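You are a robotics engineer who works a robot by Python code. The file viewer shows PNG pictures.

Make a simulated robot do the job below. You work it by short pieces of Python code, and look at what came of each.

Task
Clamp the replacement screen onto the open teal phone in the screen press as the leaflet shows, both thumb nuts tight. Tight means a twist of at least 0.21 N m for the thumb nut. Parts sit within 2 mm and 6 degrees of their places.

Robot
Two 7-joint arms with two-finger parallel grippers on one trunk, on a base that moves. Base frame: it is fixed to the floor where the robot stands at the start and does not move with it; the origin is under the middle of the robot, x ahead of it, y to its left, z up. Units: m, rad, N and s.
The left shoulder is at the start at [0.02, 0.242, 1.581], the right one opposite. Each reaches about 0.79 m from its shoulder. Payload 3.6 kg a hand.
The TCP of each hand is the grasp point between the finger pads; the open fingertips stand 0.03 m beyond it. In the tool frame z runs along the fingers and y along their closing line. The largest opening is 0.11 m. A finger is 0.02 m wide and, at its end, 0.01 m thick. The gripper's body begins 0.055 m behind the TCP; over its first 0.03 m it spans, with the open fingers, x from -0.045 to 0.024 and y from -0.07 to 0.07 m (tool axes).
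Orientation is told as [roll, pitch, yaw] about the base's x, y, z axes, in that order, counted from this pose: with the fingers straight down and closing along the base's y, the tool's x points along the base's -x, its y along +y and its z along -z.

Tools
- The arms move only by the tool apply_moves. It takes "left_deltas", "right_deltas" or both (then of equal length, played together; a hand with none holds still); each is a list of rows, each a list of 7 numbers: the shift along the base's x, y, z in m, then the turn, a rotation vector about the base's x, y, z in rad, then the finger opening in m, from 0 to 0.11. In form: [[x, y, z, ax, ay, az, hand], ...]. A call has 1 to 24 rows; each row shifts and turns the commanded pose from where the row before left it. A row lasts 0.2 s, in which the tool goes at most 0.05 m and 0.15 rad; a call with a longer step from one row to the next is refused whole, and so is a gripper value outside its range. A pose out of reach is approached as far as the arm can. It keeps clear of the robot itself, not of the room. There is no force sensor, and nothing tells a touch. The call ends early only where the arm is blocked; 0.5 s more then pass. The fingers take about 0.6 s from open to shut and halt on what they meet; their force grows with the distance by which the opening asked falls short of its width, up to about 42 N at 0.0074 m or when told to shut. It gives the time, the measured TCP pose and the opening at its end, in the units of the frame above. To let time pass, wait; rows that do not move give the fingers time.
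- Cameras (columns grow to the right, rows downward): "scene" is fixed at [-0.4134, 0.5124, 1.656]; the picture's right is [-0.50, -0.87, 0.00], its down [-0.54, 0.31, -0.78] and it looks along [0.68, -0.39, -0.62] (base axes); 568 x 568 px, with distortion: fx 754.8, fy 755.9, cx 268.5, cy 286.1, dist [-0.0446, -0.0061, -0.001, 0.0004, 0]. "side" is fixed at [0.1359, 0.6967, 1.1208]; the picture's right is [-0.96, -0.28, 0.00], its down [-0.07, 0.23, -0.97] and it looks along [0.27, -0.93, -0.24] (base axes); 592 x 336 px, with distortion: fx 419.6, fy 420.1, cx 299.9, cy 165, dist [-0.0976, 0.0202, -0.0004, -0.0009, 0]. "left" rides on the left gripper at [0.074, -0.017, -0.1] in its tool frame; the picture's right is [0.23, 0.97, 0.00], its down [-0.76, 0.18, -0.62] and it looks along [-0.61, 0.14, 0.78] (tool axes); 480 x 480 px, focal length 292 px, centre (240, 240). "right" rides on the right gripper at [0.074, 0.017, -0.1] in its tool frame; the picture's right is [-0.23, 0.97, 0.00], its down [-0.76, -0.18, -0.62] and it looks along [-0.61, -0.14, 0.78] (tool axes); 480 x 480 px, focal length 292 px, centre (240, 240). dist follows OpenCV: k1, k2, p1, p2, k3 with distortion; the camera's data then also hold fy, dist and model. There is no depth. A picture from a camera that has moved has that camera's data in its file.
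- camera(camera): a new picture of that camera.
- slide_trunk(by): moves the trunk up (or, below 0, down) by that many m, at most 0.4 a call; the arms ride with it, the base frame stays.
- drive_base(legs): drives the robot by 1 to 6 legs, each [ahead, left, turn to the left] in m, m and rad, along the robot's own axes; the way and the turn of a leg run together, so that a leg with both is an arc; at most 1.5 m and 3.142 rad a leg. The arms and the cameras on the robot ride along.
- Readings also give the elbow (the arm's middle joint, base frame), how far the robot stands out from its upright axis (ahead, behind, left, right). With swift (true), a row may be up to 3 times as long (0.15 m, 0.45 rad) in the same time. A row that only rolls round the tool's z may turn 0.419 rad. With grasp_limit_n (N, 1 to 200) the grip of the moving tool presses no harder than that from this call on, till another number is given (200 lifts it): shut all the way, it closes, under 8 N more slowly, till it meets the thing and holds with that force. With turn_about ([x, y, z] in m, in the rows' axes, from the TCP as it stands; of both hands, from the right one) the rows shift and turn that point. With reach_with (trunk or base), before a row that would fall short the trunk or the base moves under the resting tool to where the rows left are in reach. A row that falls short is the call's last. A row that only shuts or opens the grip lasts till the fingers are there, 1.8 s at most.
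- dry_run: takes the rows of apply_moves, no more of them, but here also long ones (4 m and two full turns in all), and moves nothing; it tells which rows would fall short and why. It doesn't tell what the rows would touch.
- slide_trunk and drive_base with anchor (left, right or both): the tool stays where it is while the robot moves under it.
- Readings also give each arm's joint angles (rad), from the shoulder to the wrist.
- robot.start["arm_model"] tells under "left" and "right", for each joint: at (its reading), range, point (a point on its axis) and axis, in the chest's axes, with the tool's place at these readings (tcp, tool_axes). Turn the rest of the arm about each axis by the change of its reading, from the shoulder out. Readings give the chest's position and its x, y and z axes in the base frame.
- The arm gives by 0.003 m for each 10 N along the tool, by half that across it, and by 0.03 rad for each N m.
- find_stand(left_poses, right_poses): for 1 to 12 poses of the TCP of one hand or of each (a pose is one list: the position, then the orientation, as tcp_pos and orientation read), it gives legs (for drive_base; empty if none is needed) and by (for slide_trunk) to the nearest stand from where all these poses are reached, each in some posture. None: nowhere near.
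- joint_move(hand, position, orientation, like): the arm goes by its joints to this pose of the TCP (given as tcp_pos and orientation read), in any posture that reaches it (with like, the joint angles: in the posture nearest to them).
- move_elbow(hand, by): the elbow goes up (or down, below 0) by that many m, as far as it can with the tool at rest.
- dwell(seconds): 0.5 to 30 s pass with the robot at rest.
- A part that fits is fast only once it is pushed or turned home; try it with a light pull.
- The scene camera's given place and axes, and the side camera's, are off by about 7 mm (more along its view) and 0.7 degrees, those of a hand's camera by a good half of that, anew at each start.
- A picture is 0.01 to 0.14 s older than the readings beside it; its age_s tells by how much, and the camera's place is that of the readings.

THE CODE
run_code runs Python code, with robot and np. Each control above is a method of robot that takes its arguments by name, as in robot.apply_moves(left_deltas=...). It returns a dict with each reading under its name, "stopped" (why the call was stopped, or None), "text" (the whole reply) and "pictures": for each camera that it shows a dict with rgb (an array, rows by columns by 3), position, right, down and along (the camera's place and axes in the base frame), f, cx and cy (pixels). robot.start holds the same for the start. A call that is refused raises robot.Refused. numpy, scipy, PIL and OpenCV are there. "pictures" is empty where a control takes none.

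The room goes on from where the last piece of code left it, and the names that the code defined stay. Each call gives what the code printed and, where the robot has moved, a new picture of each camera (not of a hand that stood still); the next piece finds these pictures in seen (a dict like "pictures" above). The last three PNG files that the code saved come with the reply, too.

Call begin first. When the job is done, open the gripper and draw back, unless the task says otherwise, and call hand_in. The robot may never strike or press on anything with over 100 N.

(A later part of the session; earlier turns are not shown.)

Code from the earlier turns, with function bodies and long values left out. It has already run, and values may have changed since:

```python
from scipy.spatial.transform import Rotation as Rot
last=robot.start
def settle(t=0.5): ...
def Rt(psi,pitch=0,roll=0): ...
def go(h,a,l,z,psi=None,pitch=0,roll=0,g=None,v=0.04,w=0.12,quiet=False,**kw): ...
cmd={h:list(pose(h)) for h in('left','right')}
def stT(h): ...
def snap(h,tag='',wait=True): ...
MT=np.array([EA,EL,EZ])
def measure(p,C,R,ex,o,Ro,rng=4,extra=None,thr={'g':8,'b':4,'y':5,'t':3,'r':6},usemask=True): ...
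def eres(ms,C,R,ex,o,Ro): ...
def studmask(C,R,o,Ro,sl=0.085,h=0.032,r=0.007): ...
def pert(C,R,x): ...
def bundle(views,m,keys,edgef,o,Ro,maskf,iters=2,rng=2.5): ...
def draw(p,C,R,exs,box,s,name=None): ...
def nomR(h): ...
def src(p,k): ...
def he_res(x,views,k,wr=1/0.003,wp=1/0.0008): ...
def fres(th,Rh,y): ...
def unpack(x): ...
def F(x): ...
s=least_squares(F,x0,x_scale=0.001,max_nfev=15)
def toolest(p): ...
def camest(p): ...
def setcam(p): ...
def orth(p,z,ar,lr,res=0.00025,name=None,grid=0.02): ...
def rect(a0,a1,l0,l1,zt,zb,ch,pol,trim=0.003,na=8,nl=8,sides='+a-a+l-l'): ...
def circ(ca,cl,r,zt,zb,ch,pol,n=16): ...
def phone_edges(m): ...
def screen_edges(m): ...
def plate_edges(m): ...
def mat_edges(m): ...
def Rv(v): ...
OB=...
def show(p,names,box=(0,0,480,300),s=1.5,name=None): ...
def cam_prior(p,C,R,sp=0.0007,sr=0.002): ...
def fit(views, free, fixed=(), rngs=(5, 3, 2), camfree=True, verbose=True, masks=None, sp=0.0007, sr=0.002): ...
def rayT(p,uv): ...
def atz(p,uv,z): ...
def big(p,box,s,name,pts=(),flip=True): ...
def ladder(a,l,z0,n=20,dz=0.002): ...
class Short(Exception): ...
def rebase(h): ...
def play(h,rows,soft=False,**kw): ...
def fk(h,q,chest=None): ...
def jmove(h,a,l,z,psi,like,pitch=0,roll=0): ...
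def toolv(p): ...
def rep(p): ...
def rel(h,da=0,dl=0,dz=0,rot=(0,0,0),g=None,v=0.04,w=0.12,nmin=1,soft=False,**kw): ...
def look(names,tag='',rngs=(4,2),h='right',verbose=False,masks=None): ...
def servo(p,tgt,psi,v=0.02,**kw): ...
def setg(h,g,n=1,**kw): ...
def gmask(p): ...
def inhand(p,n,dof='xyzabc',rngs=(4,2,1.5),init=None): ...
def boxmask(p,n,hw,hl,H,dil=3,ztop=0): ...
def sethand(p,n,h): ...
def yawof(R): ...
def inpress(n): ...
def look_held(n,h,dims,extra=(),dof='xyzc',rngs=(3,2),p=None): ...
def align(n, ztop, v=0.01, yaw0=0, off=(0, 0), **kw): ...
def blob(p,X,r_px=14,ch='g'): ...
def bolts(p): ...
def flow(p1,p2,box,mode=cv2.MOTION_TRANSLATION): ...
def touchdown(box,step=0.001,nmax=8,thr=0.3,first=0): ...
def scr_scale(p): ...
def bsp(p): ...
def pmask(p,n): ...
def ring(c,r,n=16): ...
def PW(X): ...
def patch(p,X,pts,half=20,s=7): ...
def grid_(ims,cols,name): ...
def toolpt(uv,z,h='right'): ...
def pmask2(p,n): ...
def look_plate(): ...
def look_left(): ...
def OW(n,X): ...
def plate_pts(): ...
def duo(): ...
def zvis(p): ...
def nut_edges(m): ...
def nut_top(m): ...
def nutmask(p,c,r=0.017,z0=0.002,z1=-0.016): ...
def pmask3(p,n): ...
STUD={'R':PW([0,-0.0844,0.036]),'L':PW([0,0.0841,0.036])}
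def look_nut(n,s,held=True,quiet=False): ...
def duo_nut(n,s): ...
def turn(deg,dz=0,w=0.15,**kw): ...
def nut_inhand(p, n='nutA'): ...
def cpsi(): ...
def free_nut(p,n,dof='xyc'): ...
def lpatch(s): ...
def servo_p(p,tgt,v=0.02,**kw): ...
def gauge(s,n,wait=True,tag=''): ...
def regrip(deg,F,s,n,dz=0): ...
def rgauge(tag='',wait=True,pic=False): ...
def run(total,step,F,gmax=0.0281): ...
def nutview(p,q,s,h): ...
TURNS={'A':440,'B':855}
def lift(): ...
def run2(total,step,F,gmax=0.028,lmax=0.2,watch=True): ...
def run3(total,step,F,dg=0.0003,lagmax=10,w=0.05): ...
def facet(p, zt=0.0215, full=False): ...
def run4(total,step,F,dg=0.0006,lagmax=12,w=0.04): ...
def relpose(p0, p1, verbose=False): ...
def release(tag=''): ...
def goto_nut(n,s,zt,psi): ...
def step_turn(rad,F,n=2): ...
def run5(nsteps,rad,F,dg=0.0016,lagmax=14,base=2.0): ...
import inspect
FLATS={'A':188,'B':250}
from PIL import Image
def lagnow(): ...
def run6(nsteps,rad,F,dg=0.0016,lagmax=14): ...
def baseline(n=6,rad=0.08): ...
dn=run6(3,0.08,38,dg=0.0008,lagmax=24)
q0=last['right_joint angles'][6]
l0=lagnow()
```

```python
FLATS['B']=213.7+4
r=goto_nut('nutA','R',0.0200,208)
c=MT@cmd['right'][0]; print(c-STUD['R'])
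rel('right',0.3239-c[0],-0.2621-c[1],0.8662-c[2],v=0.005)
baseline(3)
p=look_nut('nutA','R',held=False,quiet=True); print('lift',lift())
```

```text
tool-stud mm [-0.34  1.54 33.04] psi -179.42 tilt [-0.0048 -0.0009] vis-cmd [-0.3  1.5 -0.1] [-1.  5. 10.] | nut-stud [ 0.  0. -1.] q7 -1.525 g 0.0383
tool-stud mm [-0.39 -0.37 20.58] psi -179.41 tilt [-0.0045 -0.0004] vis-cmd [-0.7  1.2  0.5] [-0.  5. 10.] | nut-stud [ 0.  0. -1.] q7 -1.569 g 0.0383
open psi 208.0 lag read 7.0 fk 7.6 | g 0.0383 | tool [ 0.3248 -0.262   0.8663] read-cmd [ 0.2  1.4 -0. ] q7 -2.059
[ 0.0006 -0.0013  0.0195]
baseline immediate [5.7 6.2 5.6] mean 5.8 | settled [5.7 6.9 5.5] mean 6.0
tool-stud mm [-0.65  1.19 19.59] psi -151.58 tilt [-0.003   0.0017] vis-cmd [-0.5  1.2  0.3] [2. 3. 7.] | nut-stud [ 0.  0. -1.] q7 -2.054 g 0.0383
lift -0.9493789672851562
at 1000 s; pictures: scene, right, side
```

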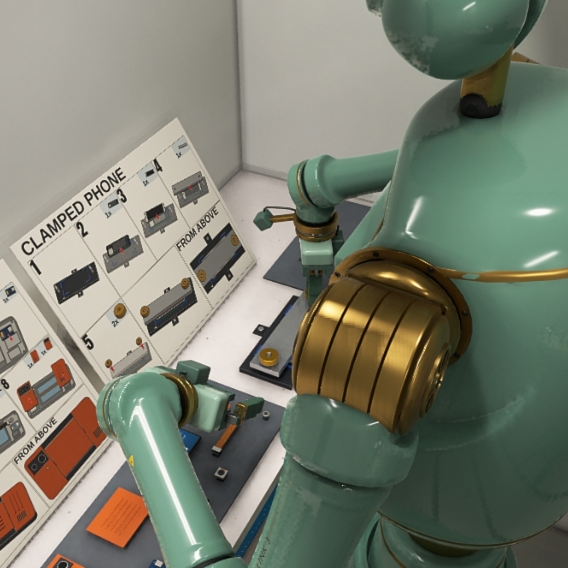

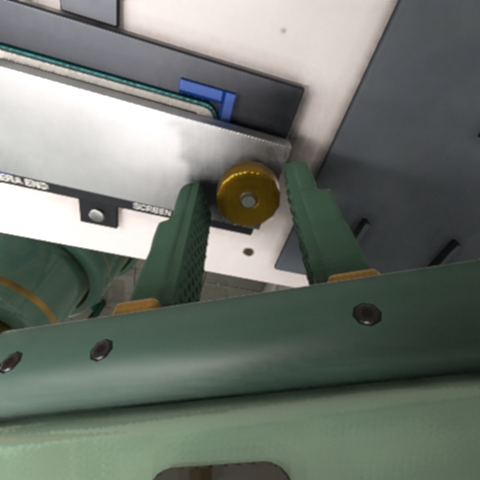

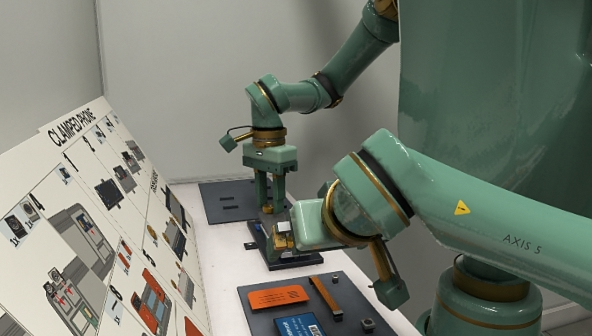

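```python
rel('right',0.0005,-0.0010,0.0,v=0.005)
setg('right',0.0,grasp_limit_n=38); rgauge('gripped')
dn=run6(3,0.08,38,dg=0.0008,lagmax=24); TURNS['A']+=dn; print(TURNS)
```

```text
grip 0.0271
gripped psi 208.0 lag read 5.1 fk 4.0 | g 0.0271 | tool [ 0.3239 -0.2621  0.8663] read-cmd [-0.5  1.   0.1] q7 -2.059
immediate [24.9 27.7 30.3] mean 27.7
settled   [15.6 18.2 27.7] mean 20.5
width [27.1 27.1 27.4] psi 194.2 q7 -1.841
{'A': np.float64(1602.6692988883726), 'B': np.float64(1598.6692988883729)}
at 1005 s; pictures: scene, right, side
```

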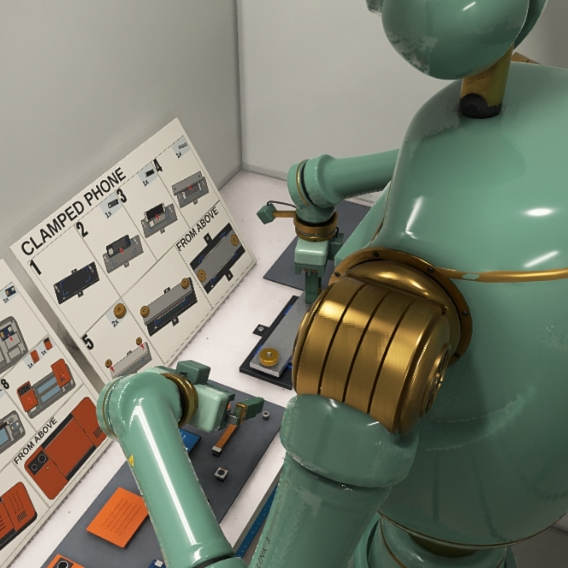

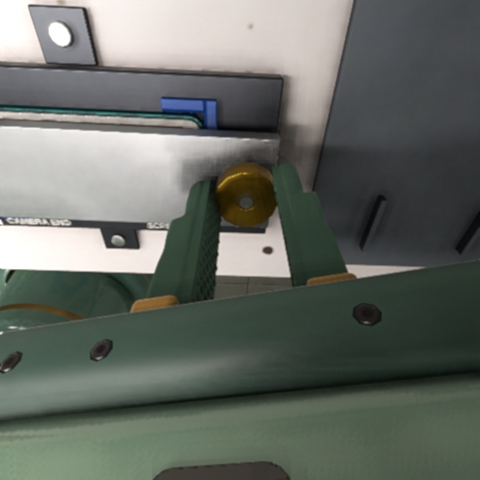

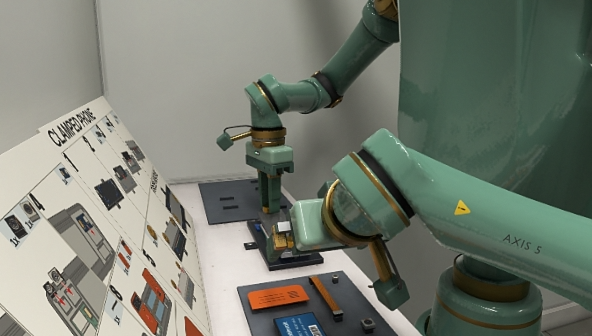

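```python
q0=last['right_joint angles'][6]; l0=lagnow()
setg('right',0.042); settle(); print('lag before/after',round(l0,1),round(lagnow(),1),'q7',q0,last['right_joint angles'][6])
rel('right',dz=0.04,v=0.015)
go('right',0.315,-0.20,0.93,180,v=0.04)
p=setcam(snap('right','final'))
Image.fromarray(p['rgb']).crop((0,0,480,320)).resize((1440,960),Image.BICUBIC).save('f1.png')
q=snap('left','obs',False)
Image.fromarray(q['rgb'][::-1,::-1]).crop((190,250,350,390)).resize((1120,980),Image.BICUBIC).save('l1.png')
print({k:(v['o'].round(4)) for k,v in OB.items()})
```

```text
grip 0.0423
lag before/after 27.7 8.2 q7 -1.841 -1.824
right T [ 0.3122 -0.1993  0.9294] psi -179.85 err mm [-2.8  0.7 -0.6] mrad [-7. -0.  3.] g 0.0423 q [0.682, 0.817, -0.979, 2.316, 1.799, -2.293, -1.1] elb [ 0.19 -0.45  1.07] t 1008.2
{'phone': array([ 0.323 , -0.1782,  0.8168]), 'screen': array([ 0.3231, -0.1785,  0.8194]), 'plate': array([ 0.3233, -0.1778,  0.8327]), 'nutA': array([ 0.324 , -0.2621,  0.8459]), 'nutB': array([ 0.3226, -0.0939,  0.8459]), 'mat': array([ 0.3474, -0.4562,  0.8045]), 'press': array([ 0.3233, -0.178 ,  0.8109])}
at 1009 s; pictures: scene, right, side, f1.png, l1.png
```

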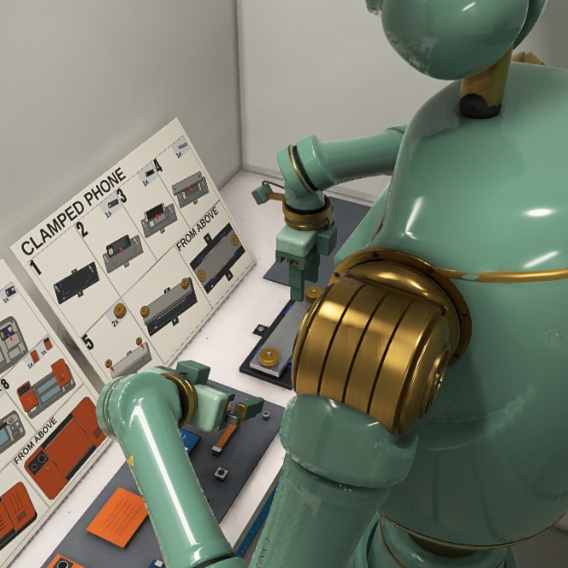

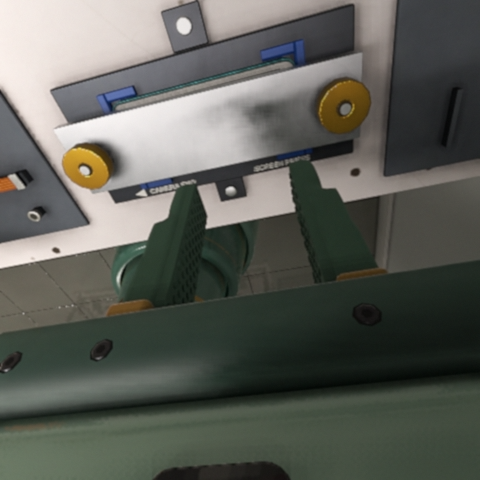

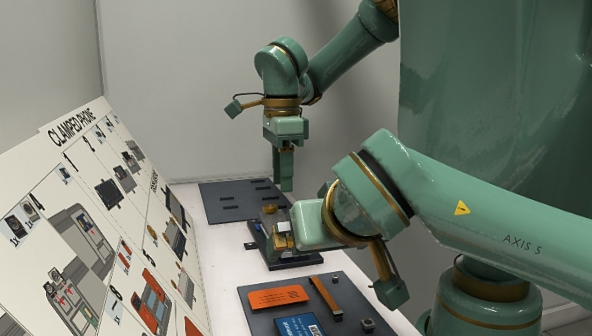

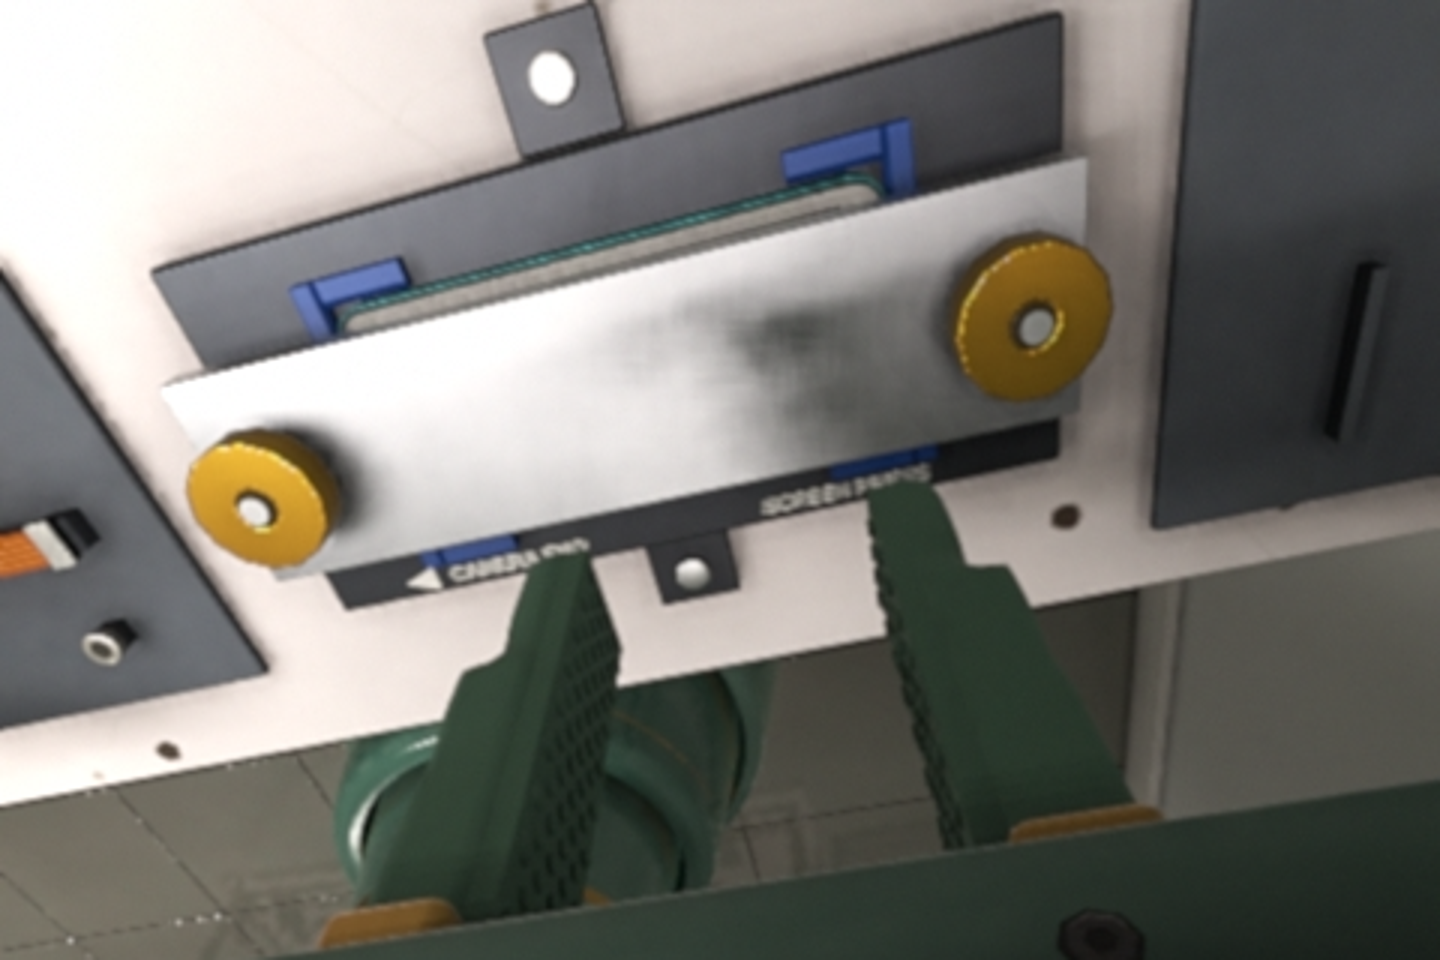

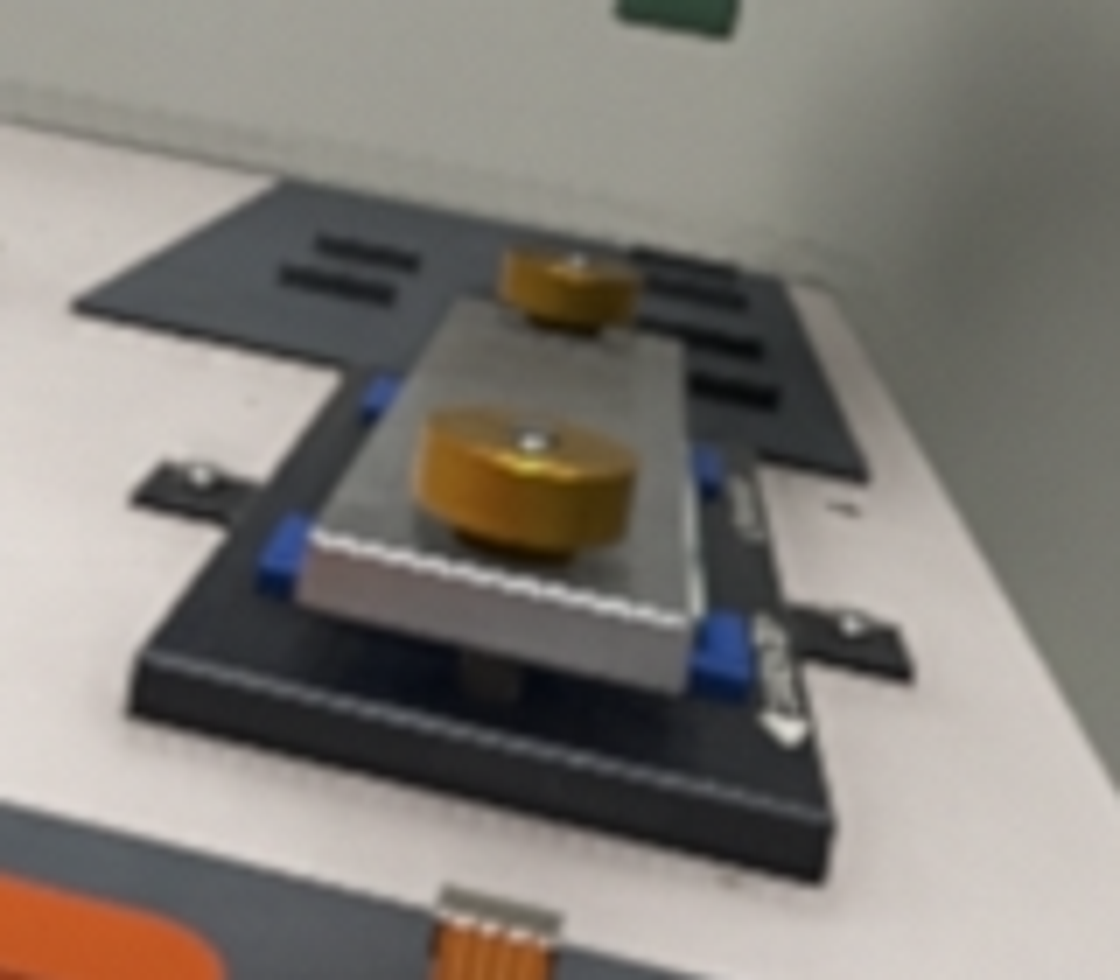

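```python
import copy
keep={k:(dict(v['m']),v['o'].copy(),v['R'].copy()) for k,v in OB.items()}
go('right',0.335,-0.185,0.935,180,v=0.04,quiet=True)
p2=setcam(snap('right','final2'))
ql=look_left()
for pp in (p,p2): fit([pp],{},['press'],rngs=(3,2),masks=pmask3,verbose=False)
fit([p,p2,ql],{'plate':('xyzabc',[])},[],rngs=(3,2),camfree=False,masks=lambda pp,n:(nutmask(pp,STUD['L'],0.02)|nutmask(pp,STUD['R'],0.02)|gmask(pp)))
inpress('plate')
Image.fromarray(p2['rgb']).crop((40,30,400,260)).resize((1440,920),Image.BICUBIC).save('f1.png')
```

```text
plate n 124 med 0.18 o [ 0.3233 -0.1782  0.8303] yaw -0.23 normal [-0.012 -0.004] 
plate in press frame mm [ 0.05 -0.22 19.45] yaw -0.67 normal [-0.0124 -0.0042]
at 1010 s; pictures: scene, right, side, f1.png
```

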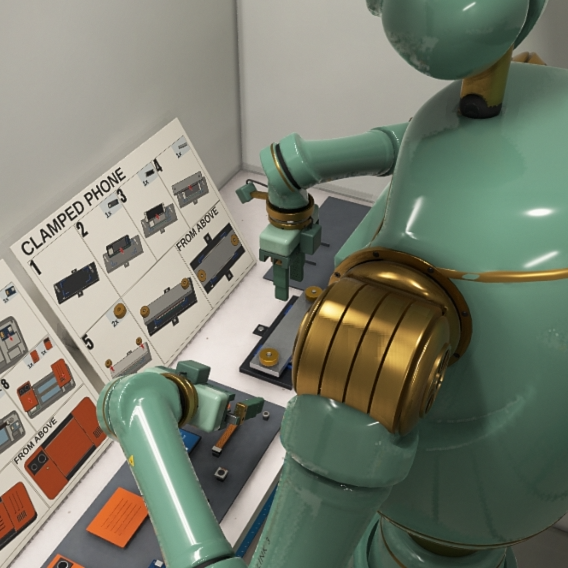

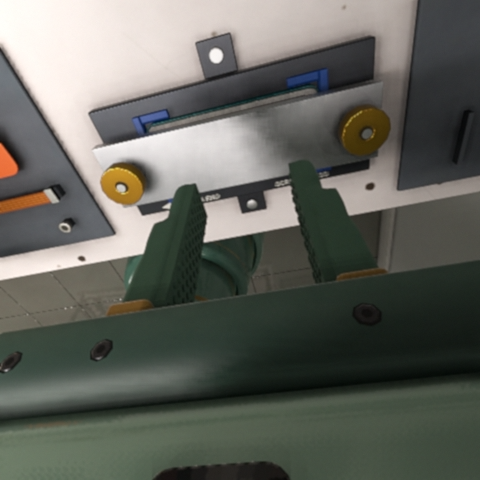

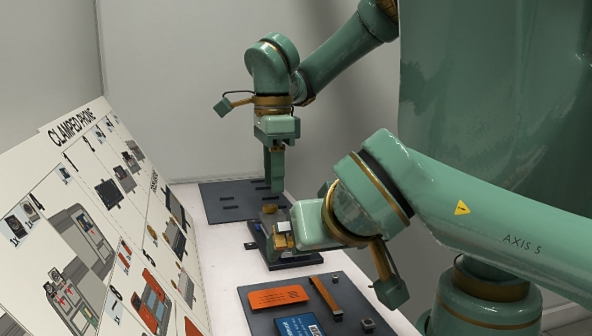

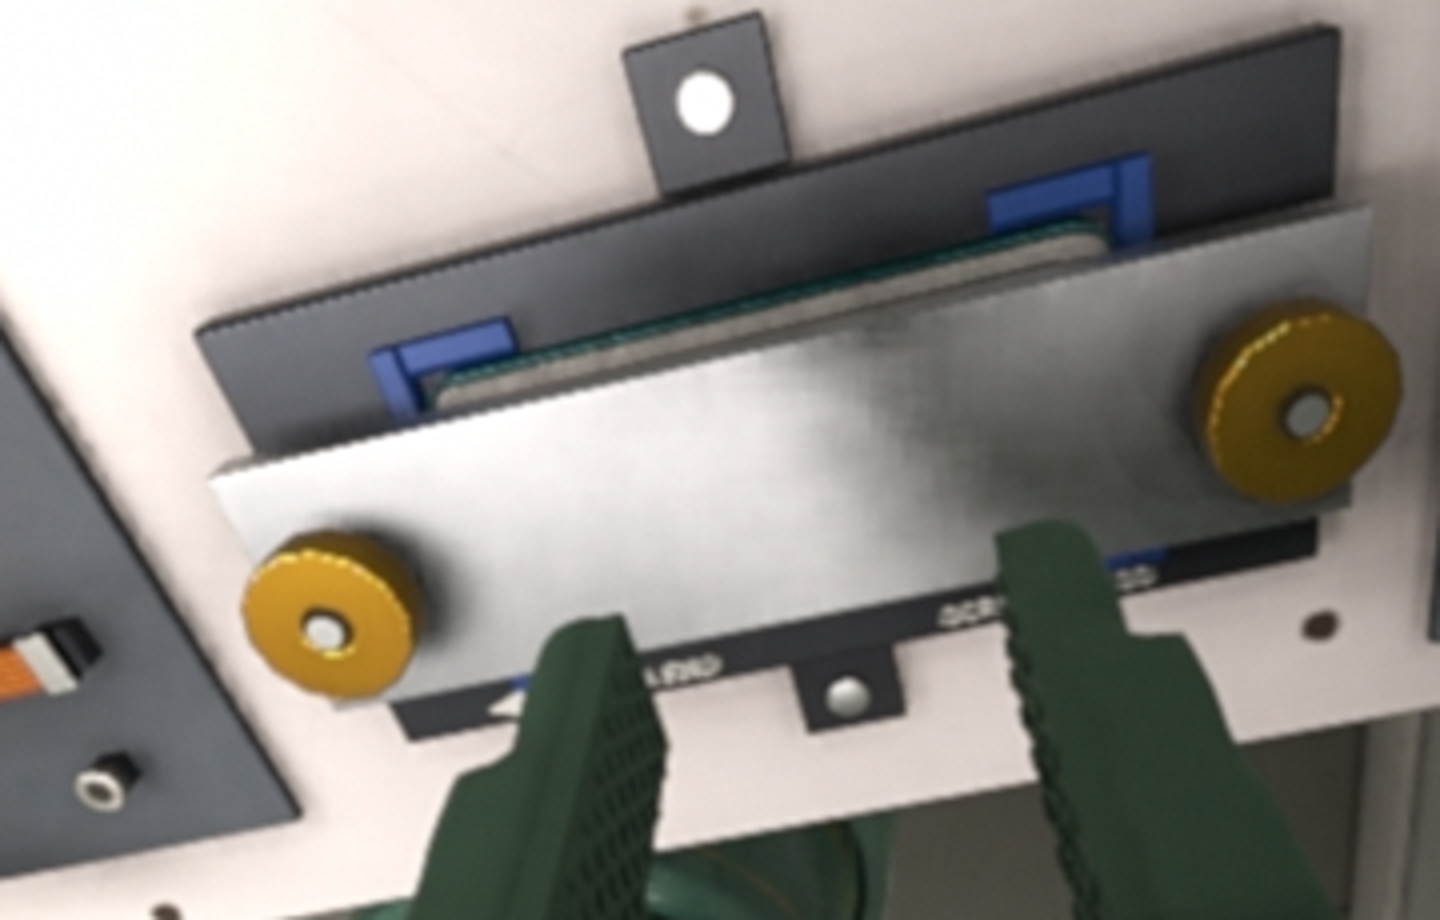

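```python
go('right',0.335,-0.24,1.02,180,v=0.08,g=0.08)
go('left',0.33,0.09,0.97,-90,-52,v=0.06)
go('left',0.33,0.14,1.03,-45,-10,v=0.08)
go('left',0.30,0.29,1.05,0,v=0.1)
settle(2.0)
p3=snap('right','end')
Image.fromarray(p3['rgb']).crop((40,30,400,260)).resize((1440,920),Image.BICUBIC).save('f1.png')
s=robot.camera(camera='side')['pictures']['side']
Image.fromarray(s['rgb']).crop((180,150,420,336)).resize((1200,930),Image.BICUBIC).save('s1.png')
```

```text
Traceback (most recent call last):
  File "code124", line 1, in <module>
    go('right',0.335,-0.24,1.02,180,v=0.08,g=0.08)
    ~~^^^^^^^^^^^^^^^^^^^^^^^^^^^^^^^^^^^^^^^^^^^^
  File "code14", line 14, in go
    r=goto(h,T(a,l,z),None if psi is None else Rt(psi,pitch,roll),g,v,w,True,**kw)
  File "code17", line 14, in goto
    r=play(h,rows_to(h,p,R,g,v,w,frm=cmd[h]),**kw)
  File "code30", line 8, in play
    r=upd(robot.apply_moves(**{h+'_deltas':ch},**kw))
          ~~~~~~~~~~~~~~~~~^^^^^^^^^^^^^^^^^^^^^^^^^
Refused: row 1 steps farther than a row can; nothing moved
at 1010 s; pictures: scene, side
```

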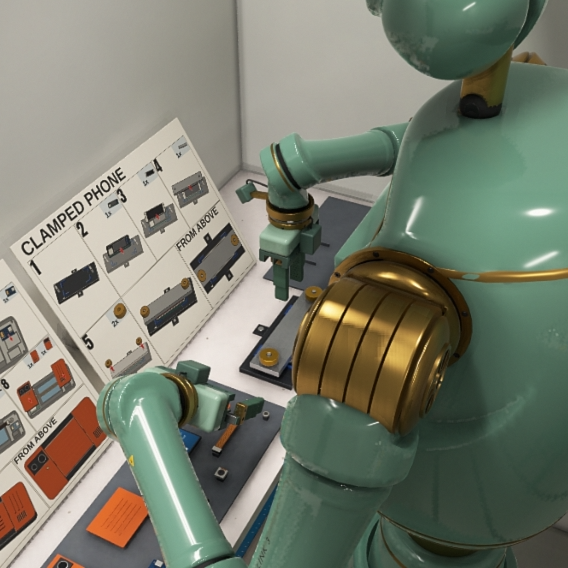

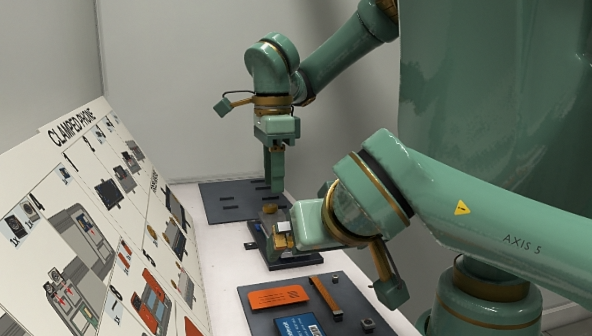

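```python
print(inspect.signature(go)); stT('left')
print('left cmd vs Rt(-90,-52) deg',np.degrees(Rot.from_matrix(cmd['left'][1]@Rt(-90,-52,0).T).magnitude()).round(2))
go('right',0.335,-0.24,1.02,180,v=0.02,g=0.08)
rel('left',dl=0.03,dz=0.07,v=0.02); stT('left')
```

```text
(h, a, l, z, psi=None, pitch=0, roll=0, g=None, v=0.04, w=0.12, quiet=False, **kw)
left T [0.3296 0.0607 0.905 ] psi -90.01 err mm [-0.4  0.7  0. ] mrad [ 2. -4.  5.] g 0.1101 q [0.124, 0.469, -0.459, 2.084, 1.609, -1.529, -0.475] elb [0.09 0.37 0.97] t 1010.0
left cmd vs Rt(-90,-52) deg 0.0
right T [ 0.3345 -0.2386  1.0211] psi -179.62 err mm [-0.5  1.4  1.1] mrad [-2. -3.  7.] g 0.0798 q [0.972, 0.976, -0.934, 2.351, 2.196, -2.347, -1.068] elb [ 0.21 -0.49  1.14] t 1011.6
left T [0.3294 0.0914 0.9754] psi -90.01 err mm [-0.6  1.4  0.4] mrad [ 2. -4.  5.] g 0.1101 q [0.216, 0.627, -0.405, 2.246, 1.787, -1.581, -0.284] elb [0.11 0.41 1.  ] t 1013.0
at 1013 s; pictures: scene, right, left, side
```

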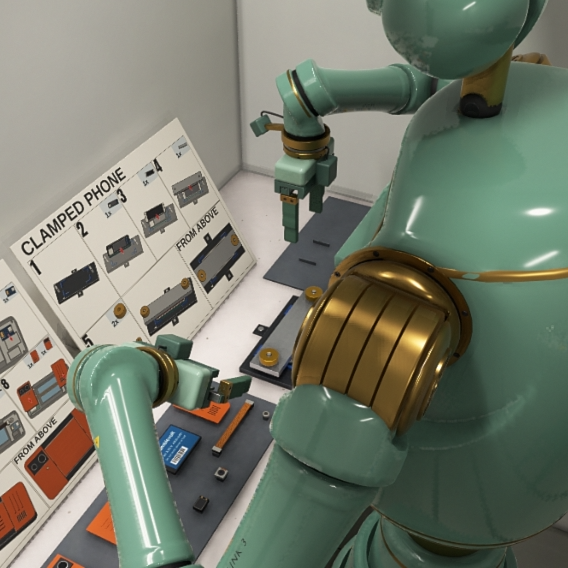

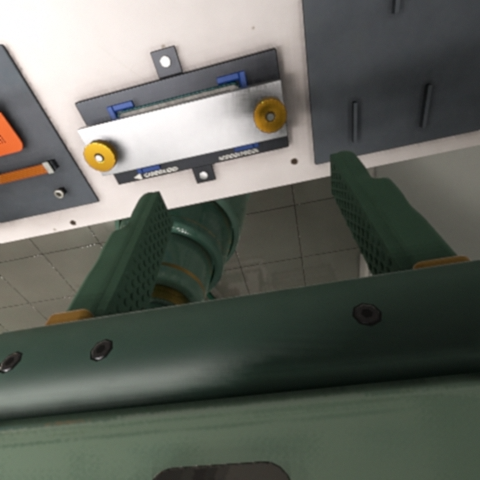

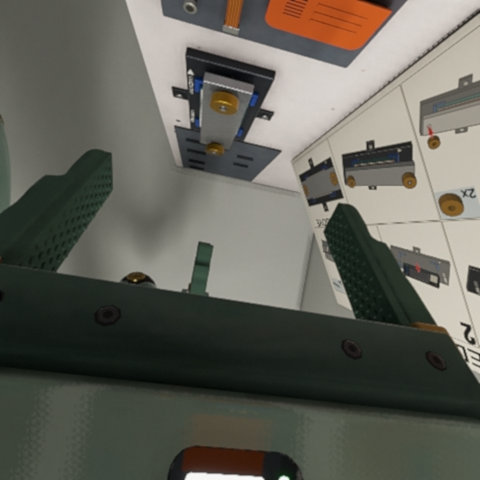

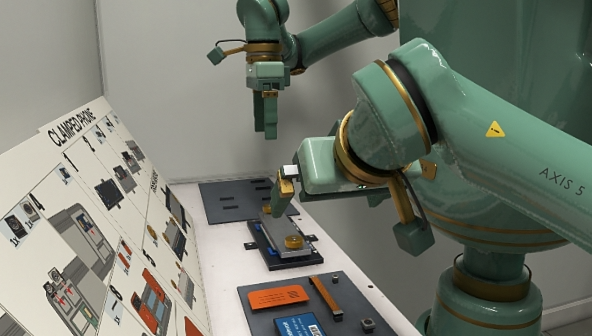

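```python
go('left',0.33,0.13,1.02,-45,-10,v=0.02)
go('left',0.30,0.29,1.05,0,v=0.03)
settle(2.0)
p3=snap('right','end')
s=robot.camera(camera='side')['pictures']['side']
sc=robot.camera(camera='scene')['pictures']['scene']
Image.fromarray(s['rgb']).crop((180,150,420,336)).resize((1200,930),Image.BICUBIC).save('s1.png')
Image.fromarray(sc['rgb']).crop((0,110,360,420)).resize((1260,1085),Image.BICUBIC).save('s2.png')
```

```text
left T [0.3284 0.1318 1.0207] psi -44.80 err mm [-1.6  1.8  0.7] mrad [-0. -3.  4.] g 0.1101 q [1.04, 0.724, -1.084, 2.428, 1.983, -2.272, 1.553] elb [0.27 0.43 1.11] t 1015.2
left T [0.3002 0.2917 1.0525] psi -0.05 err mm [0.2 1.7 2.5] mrad [ 0. -0. -1.] g 0.1101 q [1.068, 1.33, -0.962, 2.498, 2.218, -2.089, 1.843] elb [0.15 0.54 1.21] t 1017.2
at 1020 s; pictures: scene, left, side, s1.png, s2.png
```

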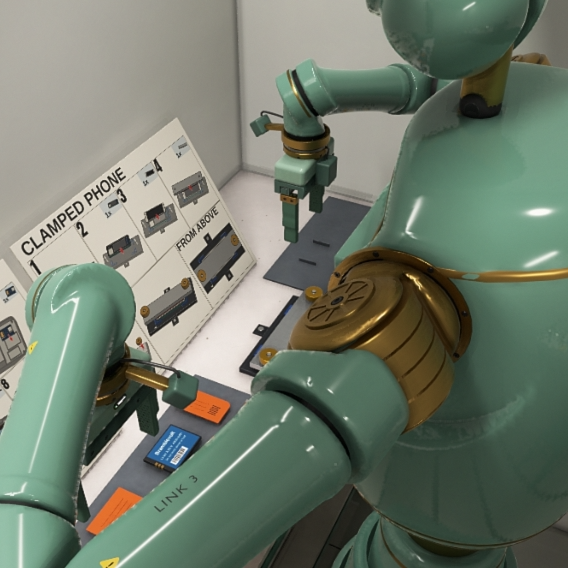

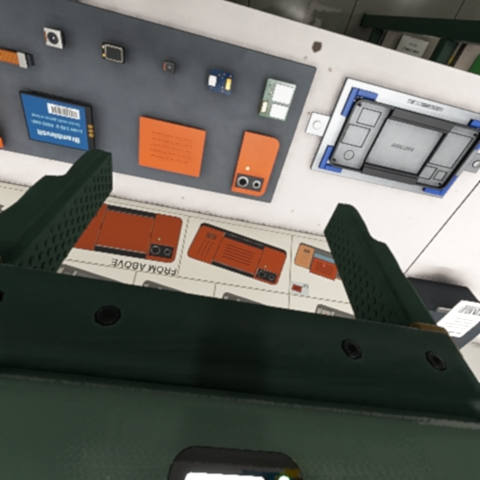

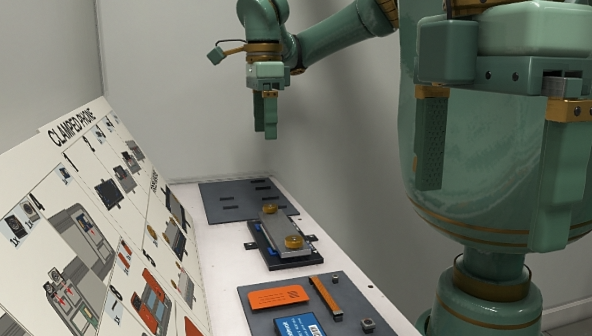

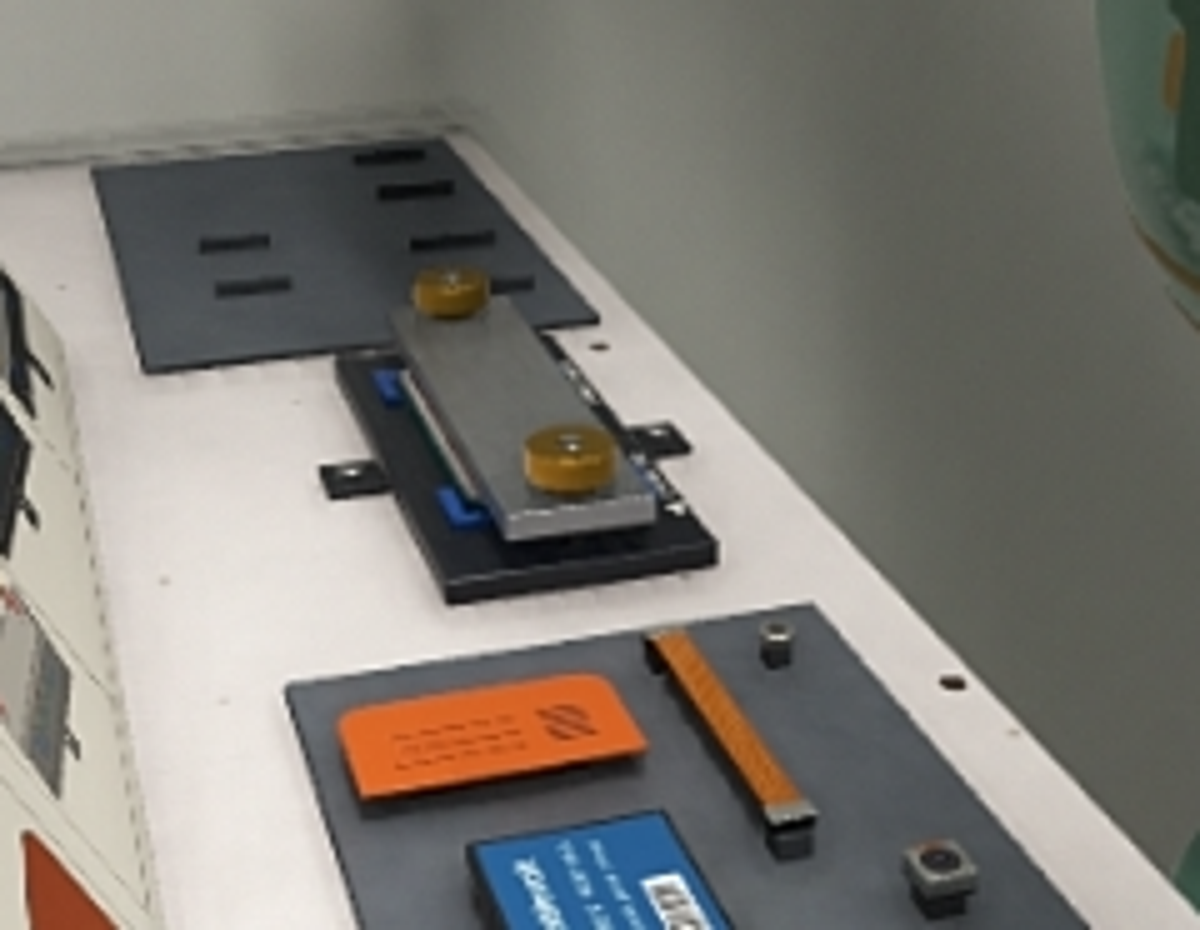

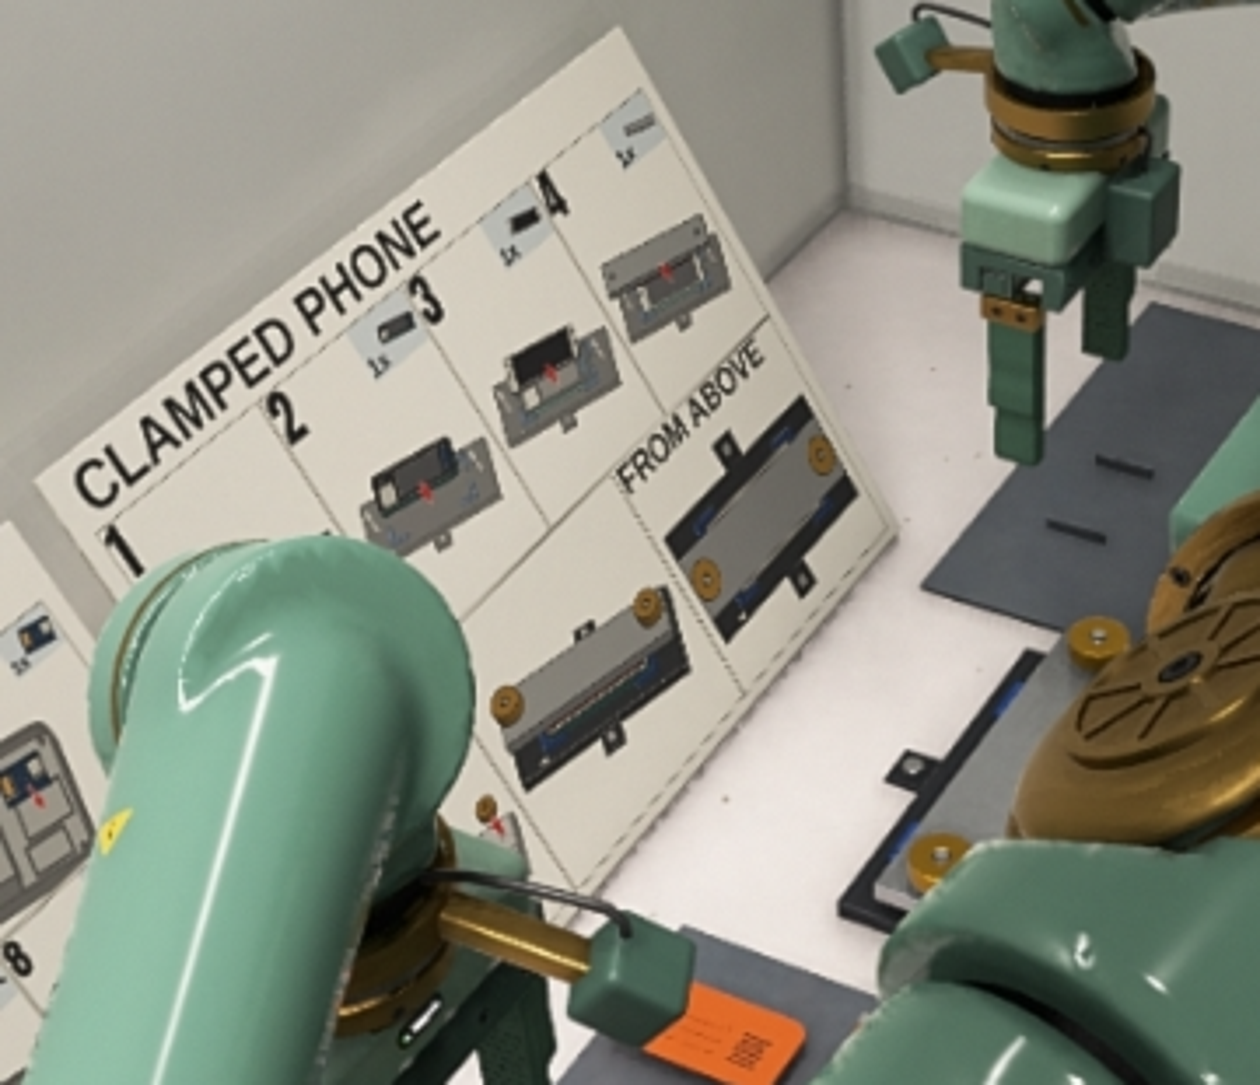

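Request:
hand_in()

```text
Handed in.
```

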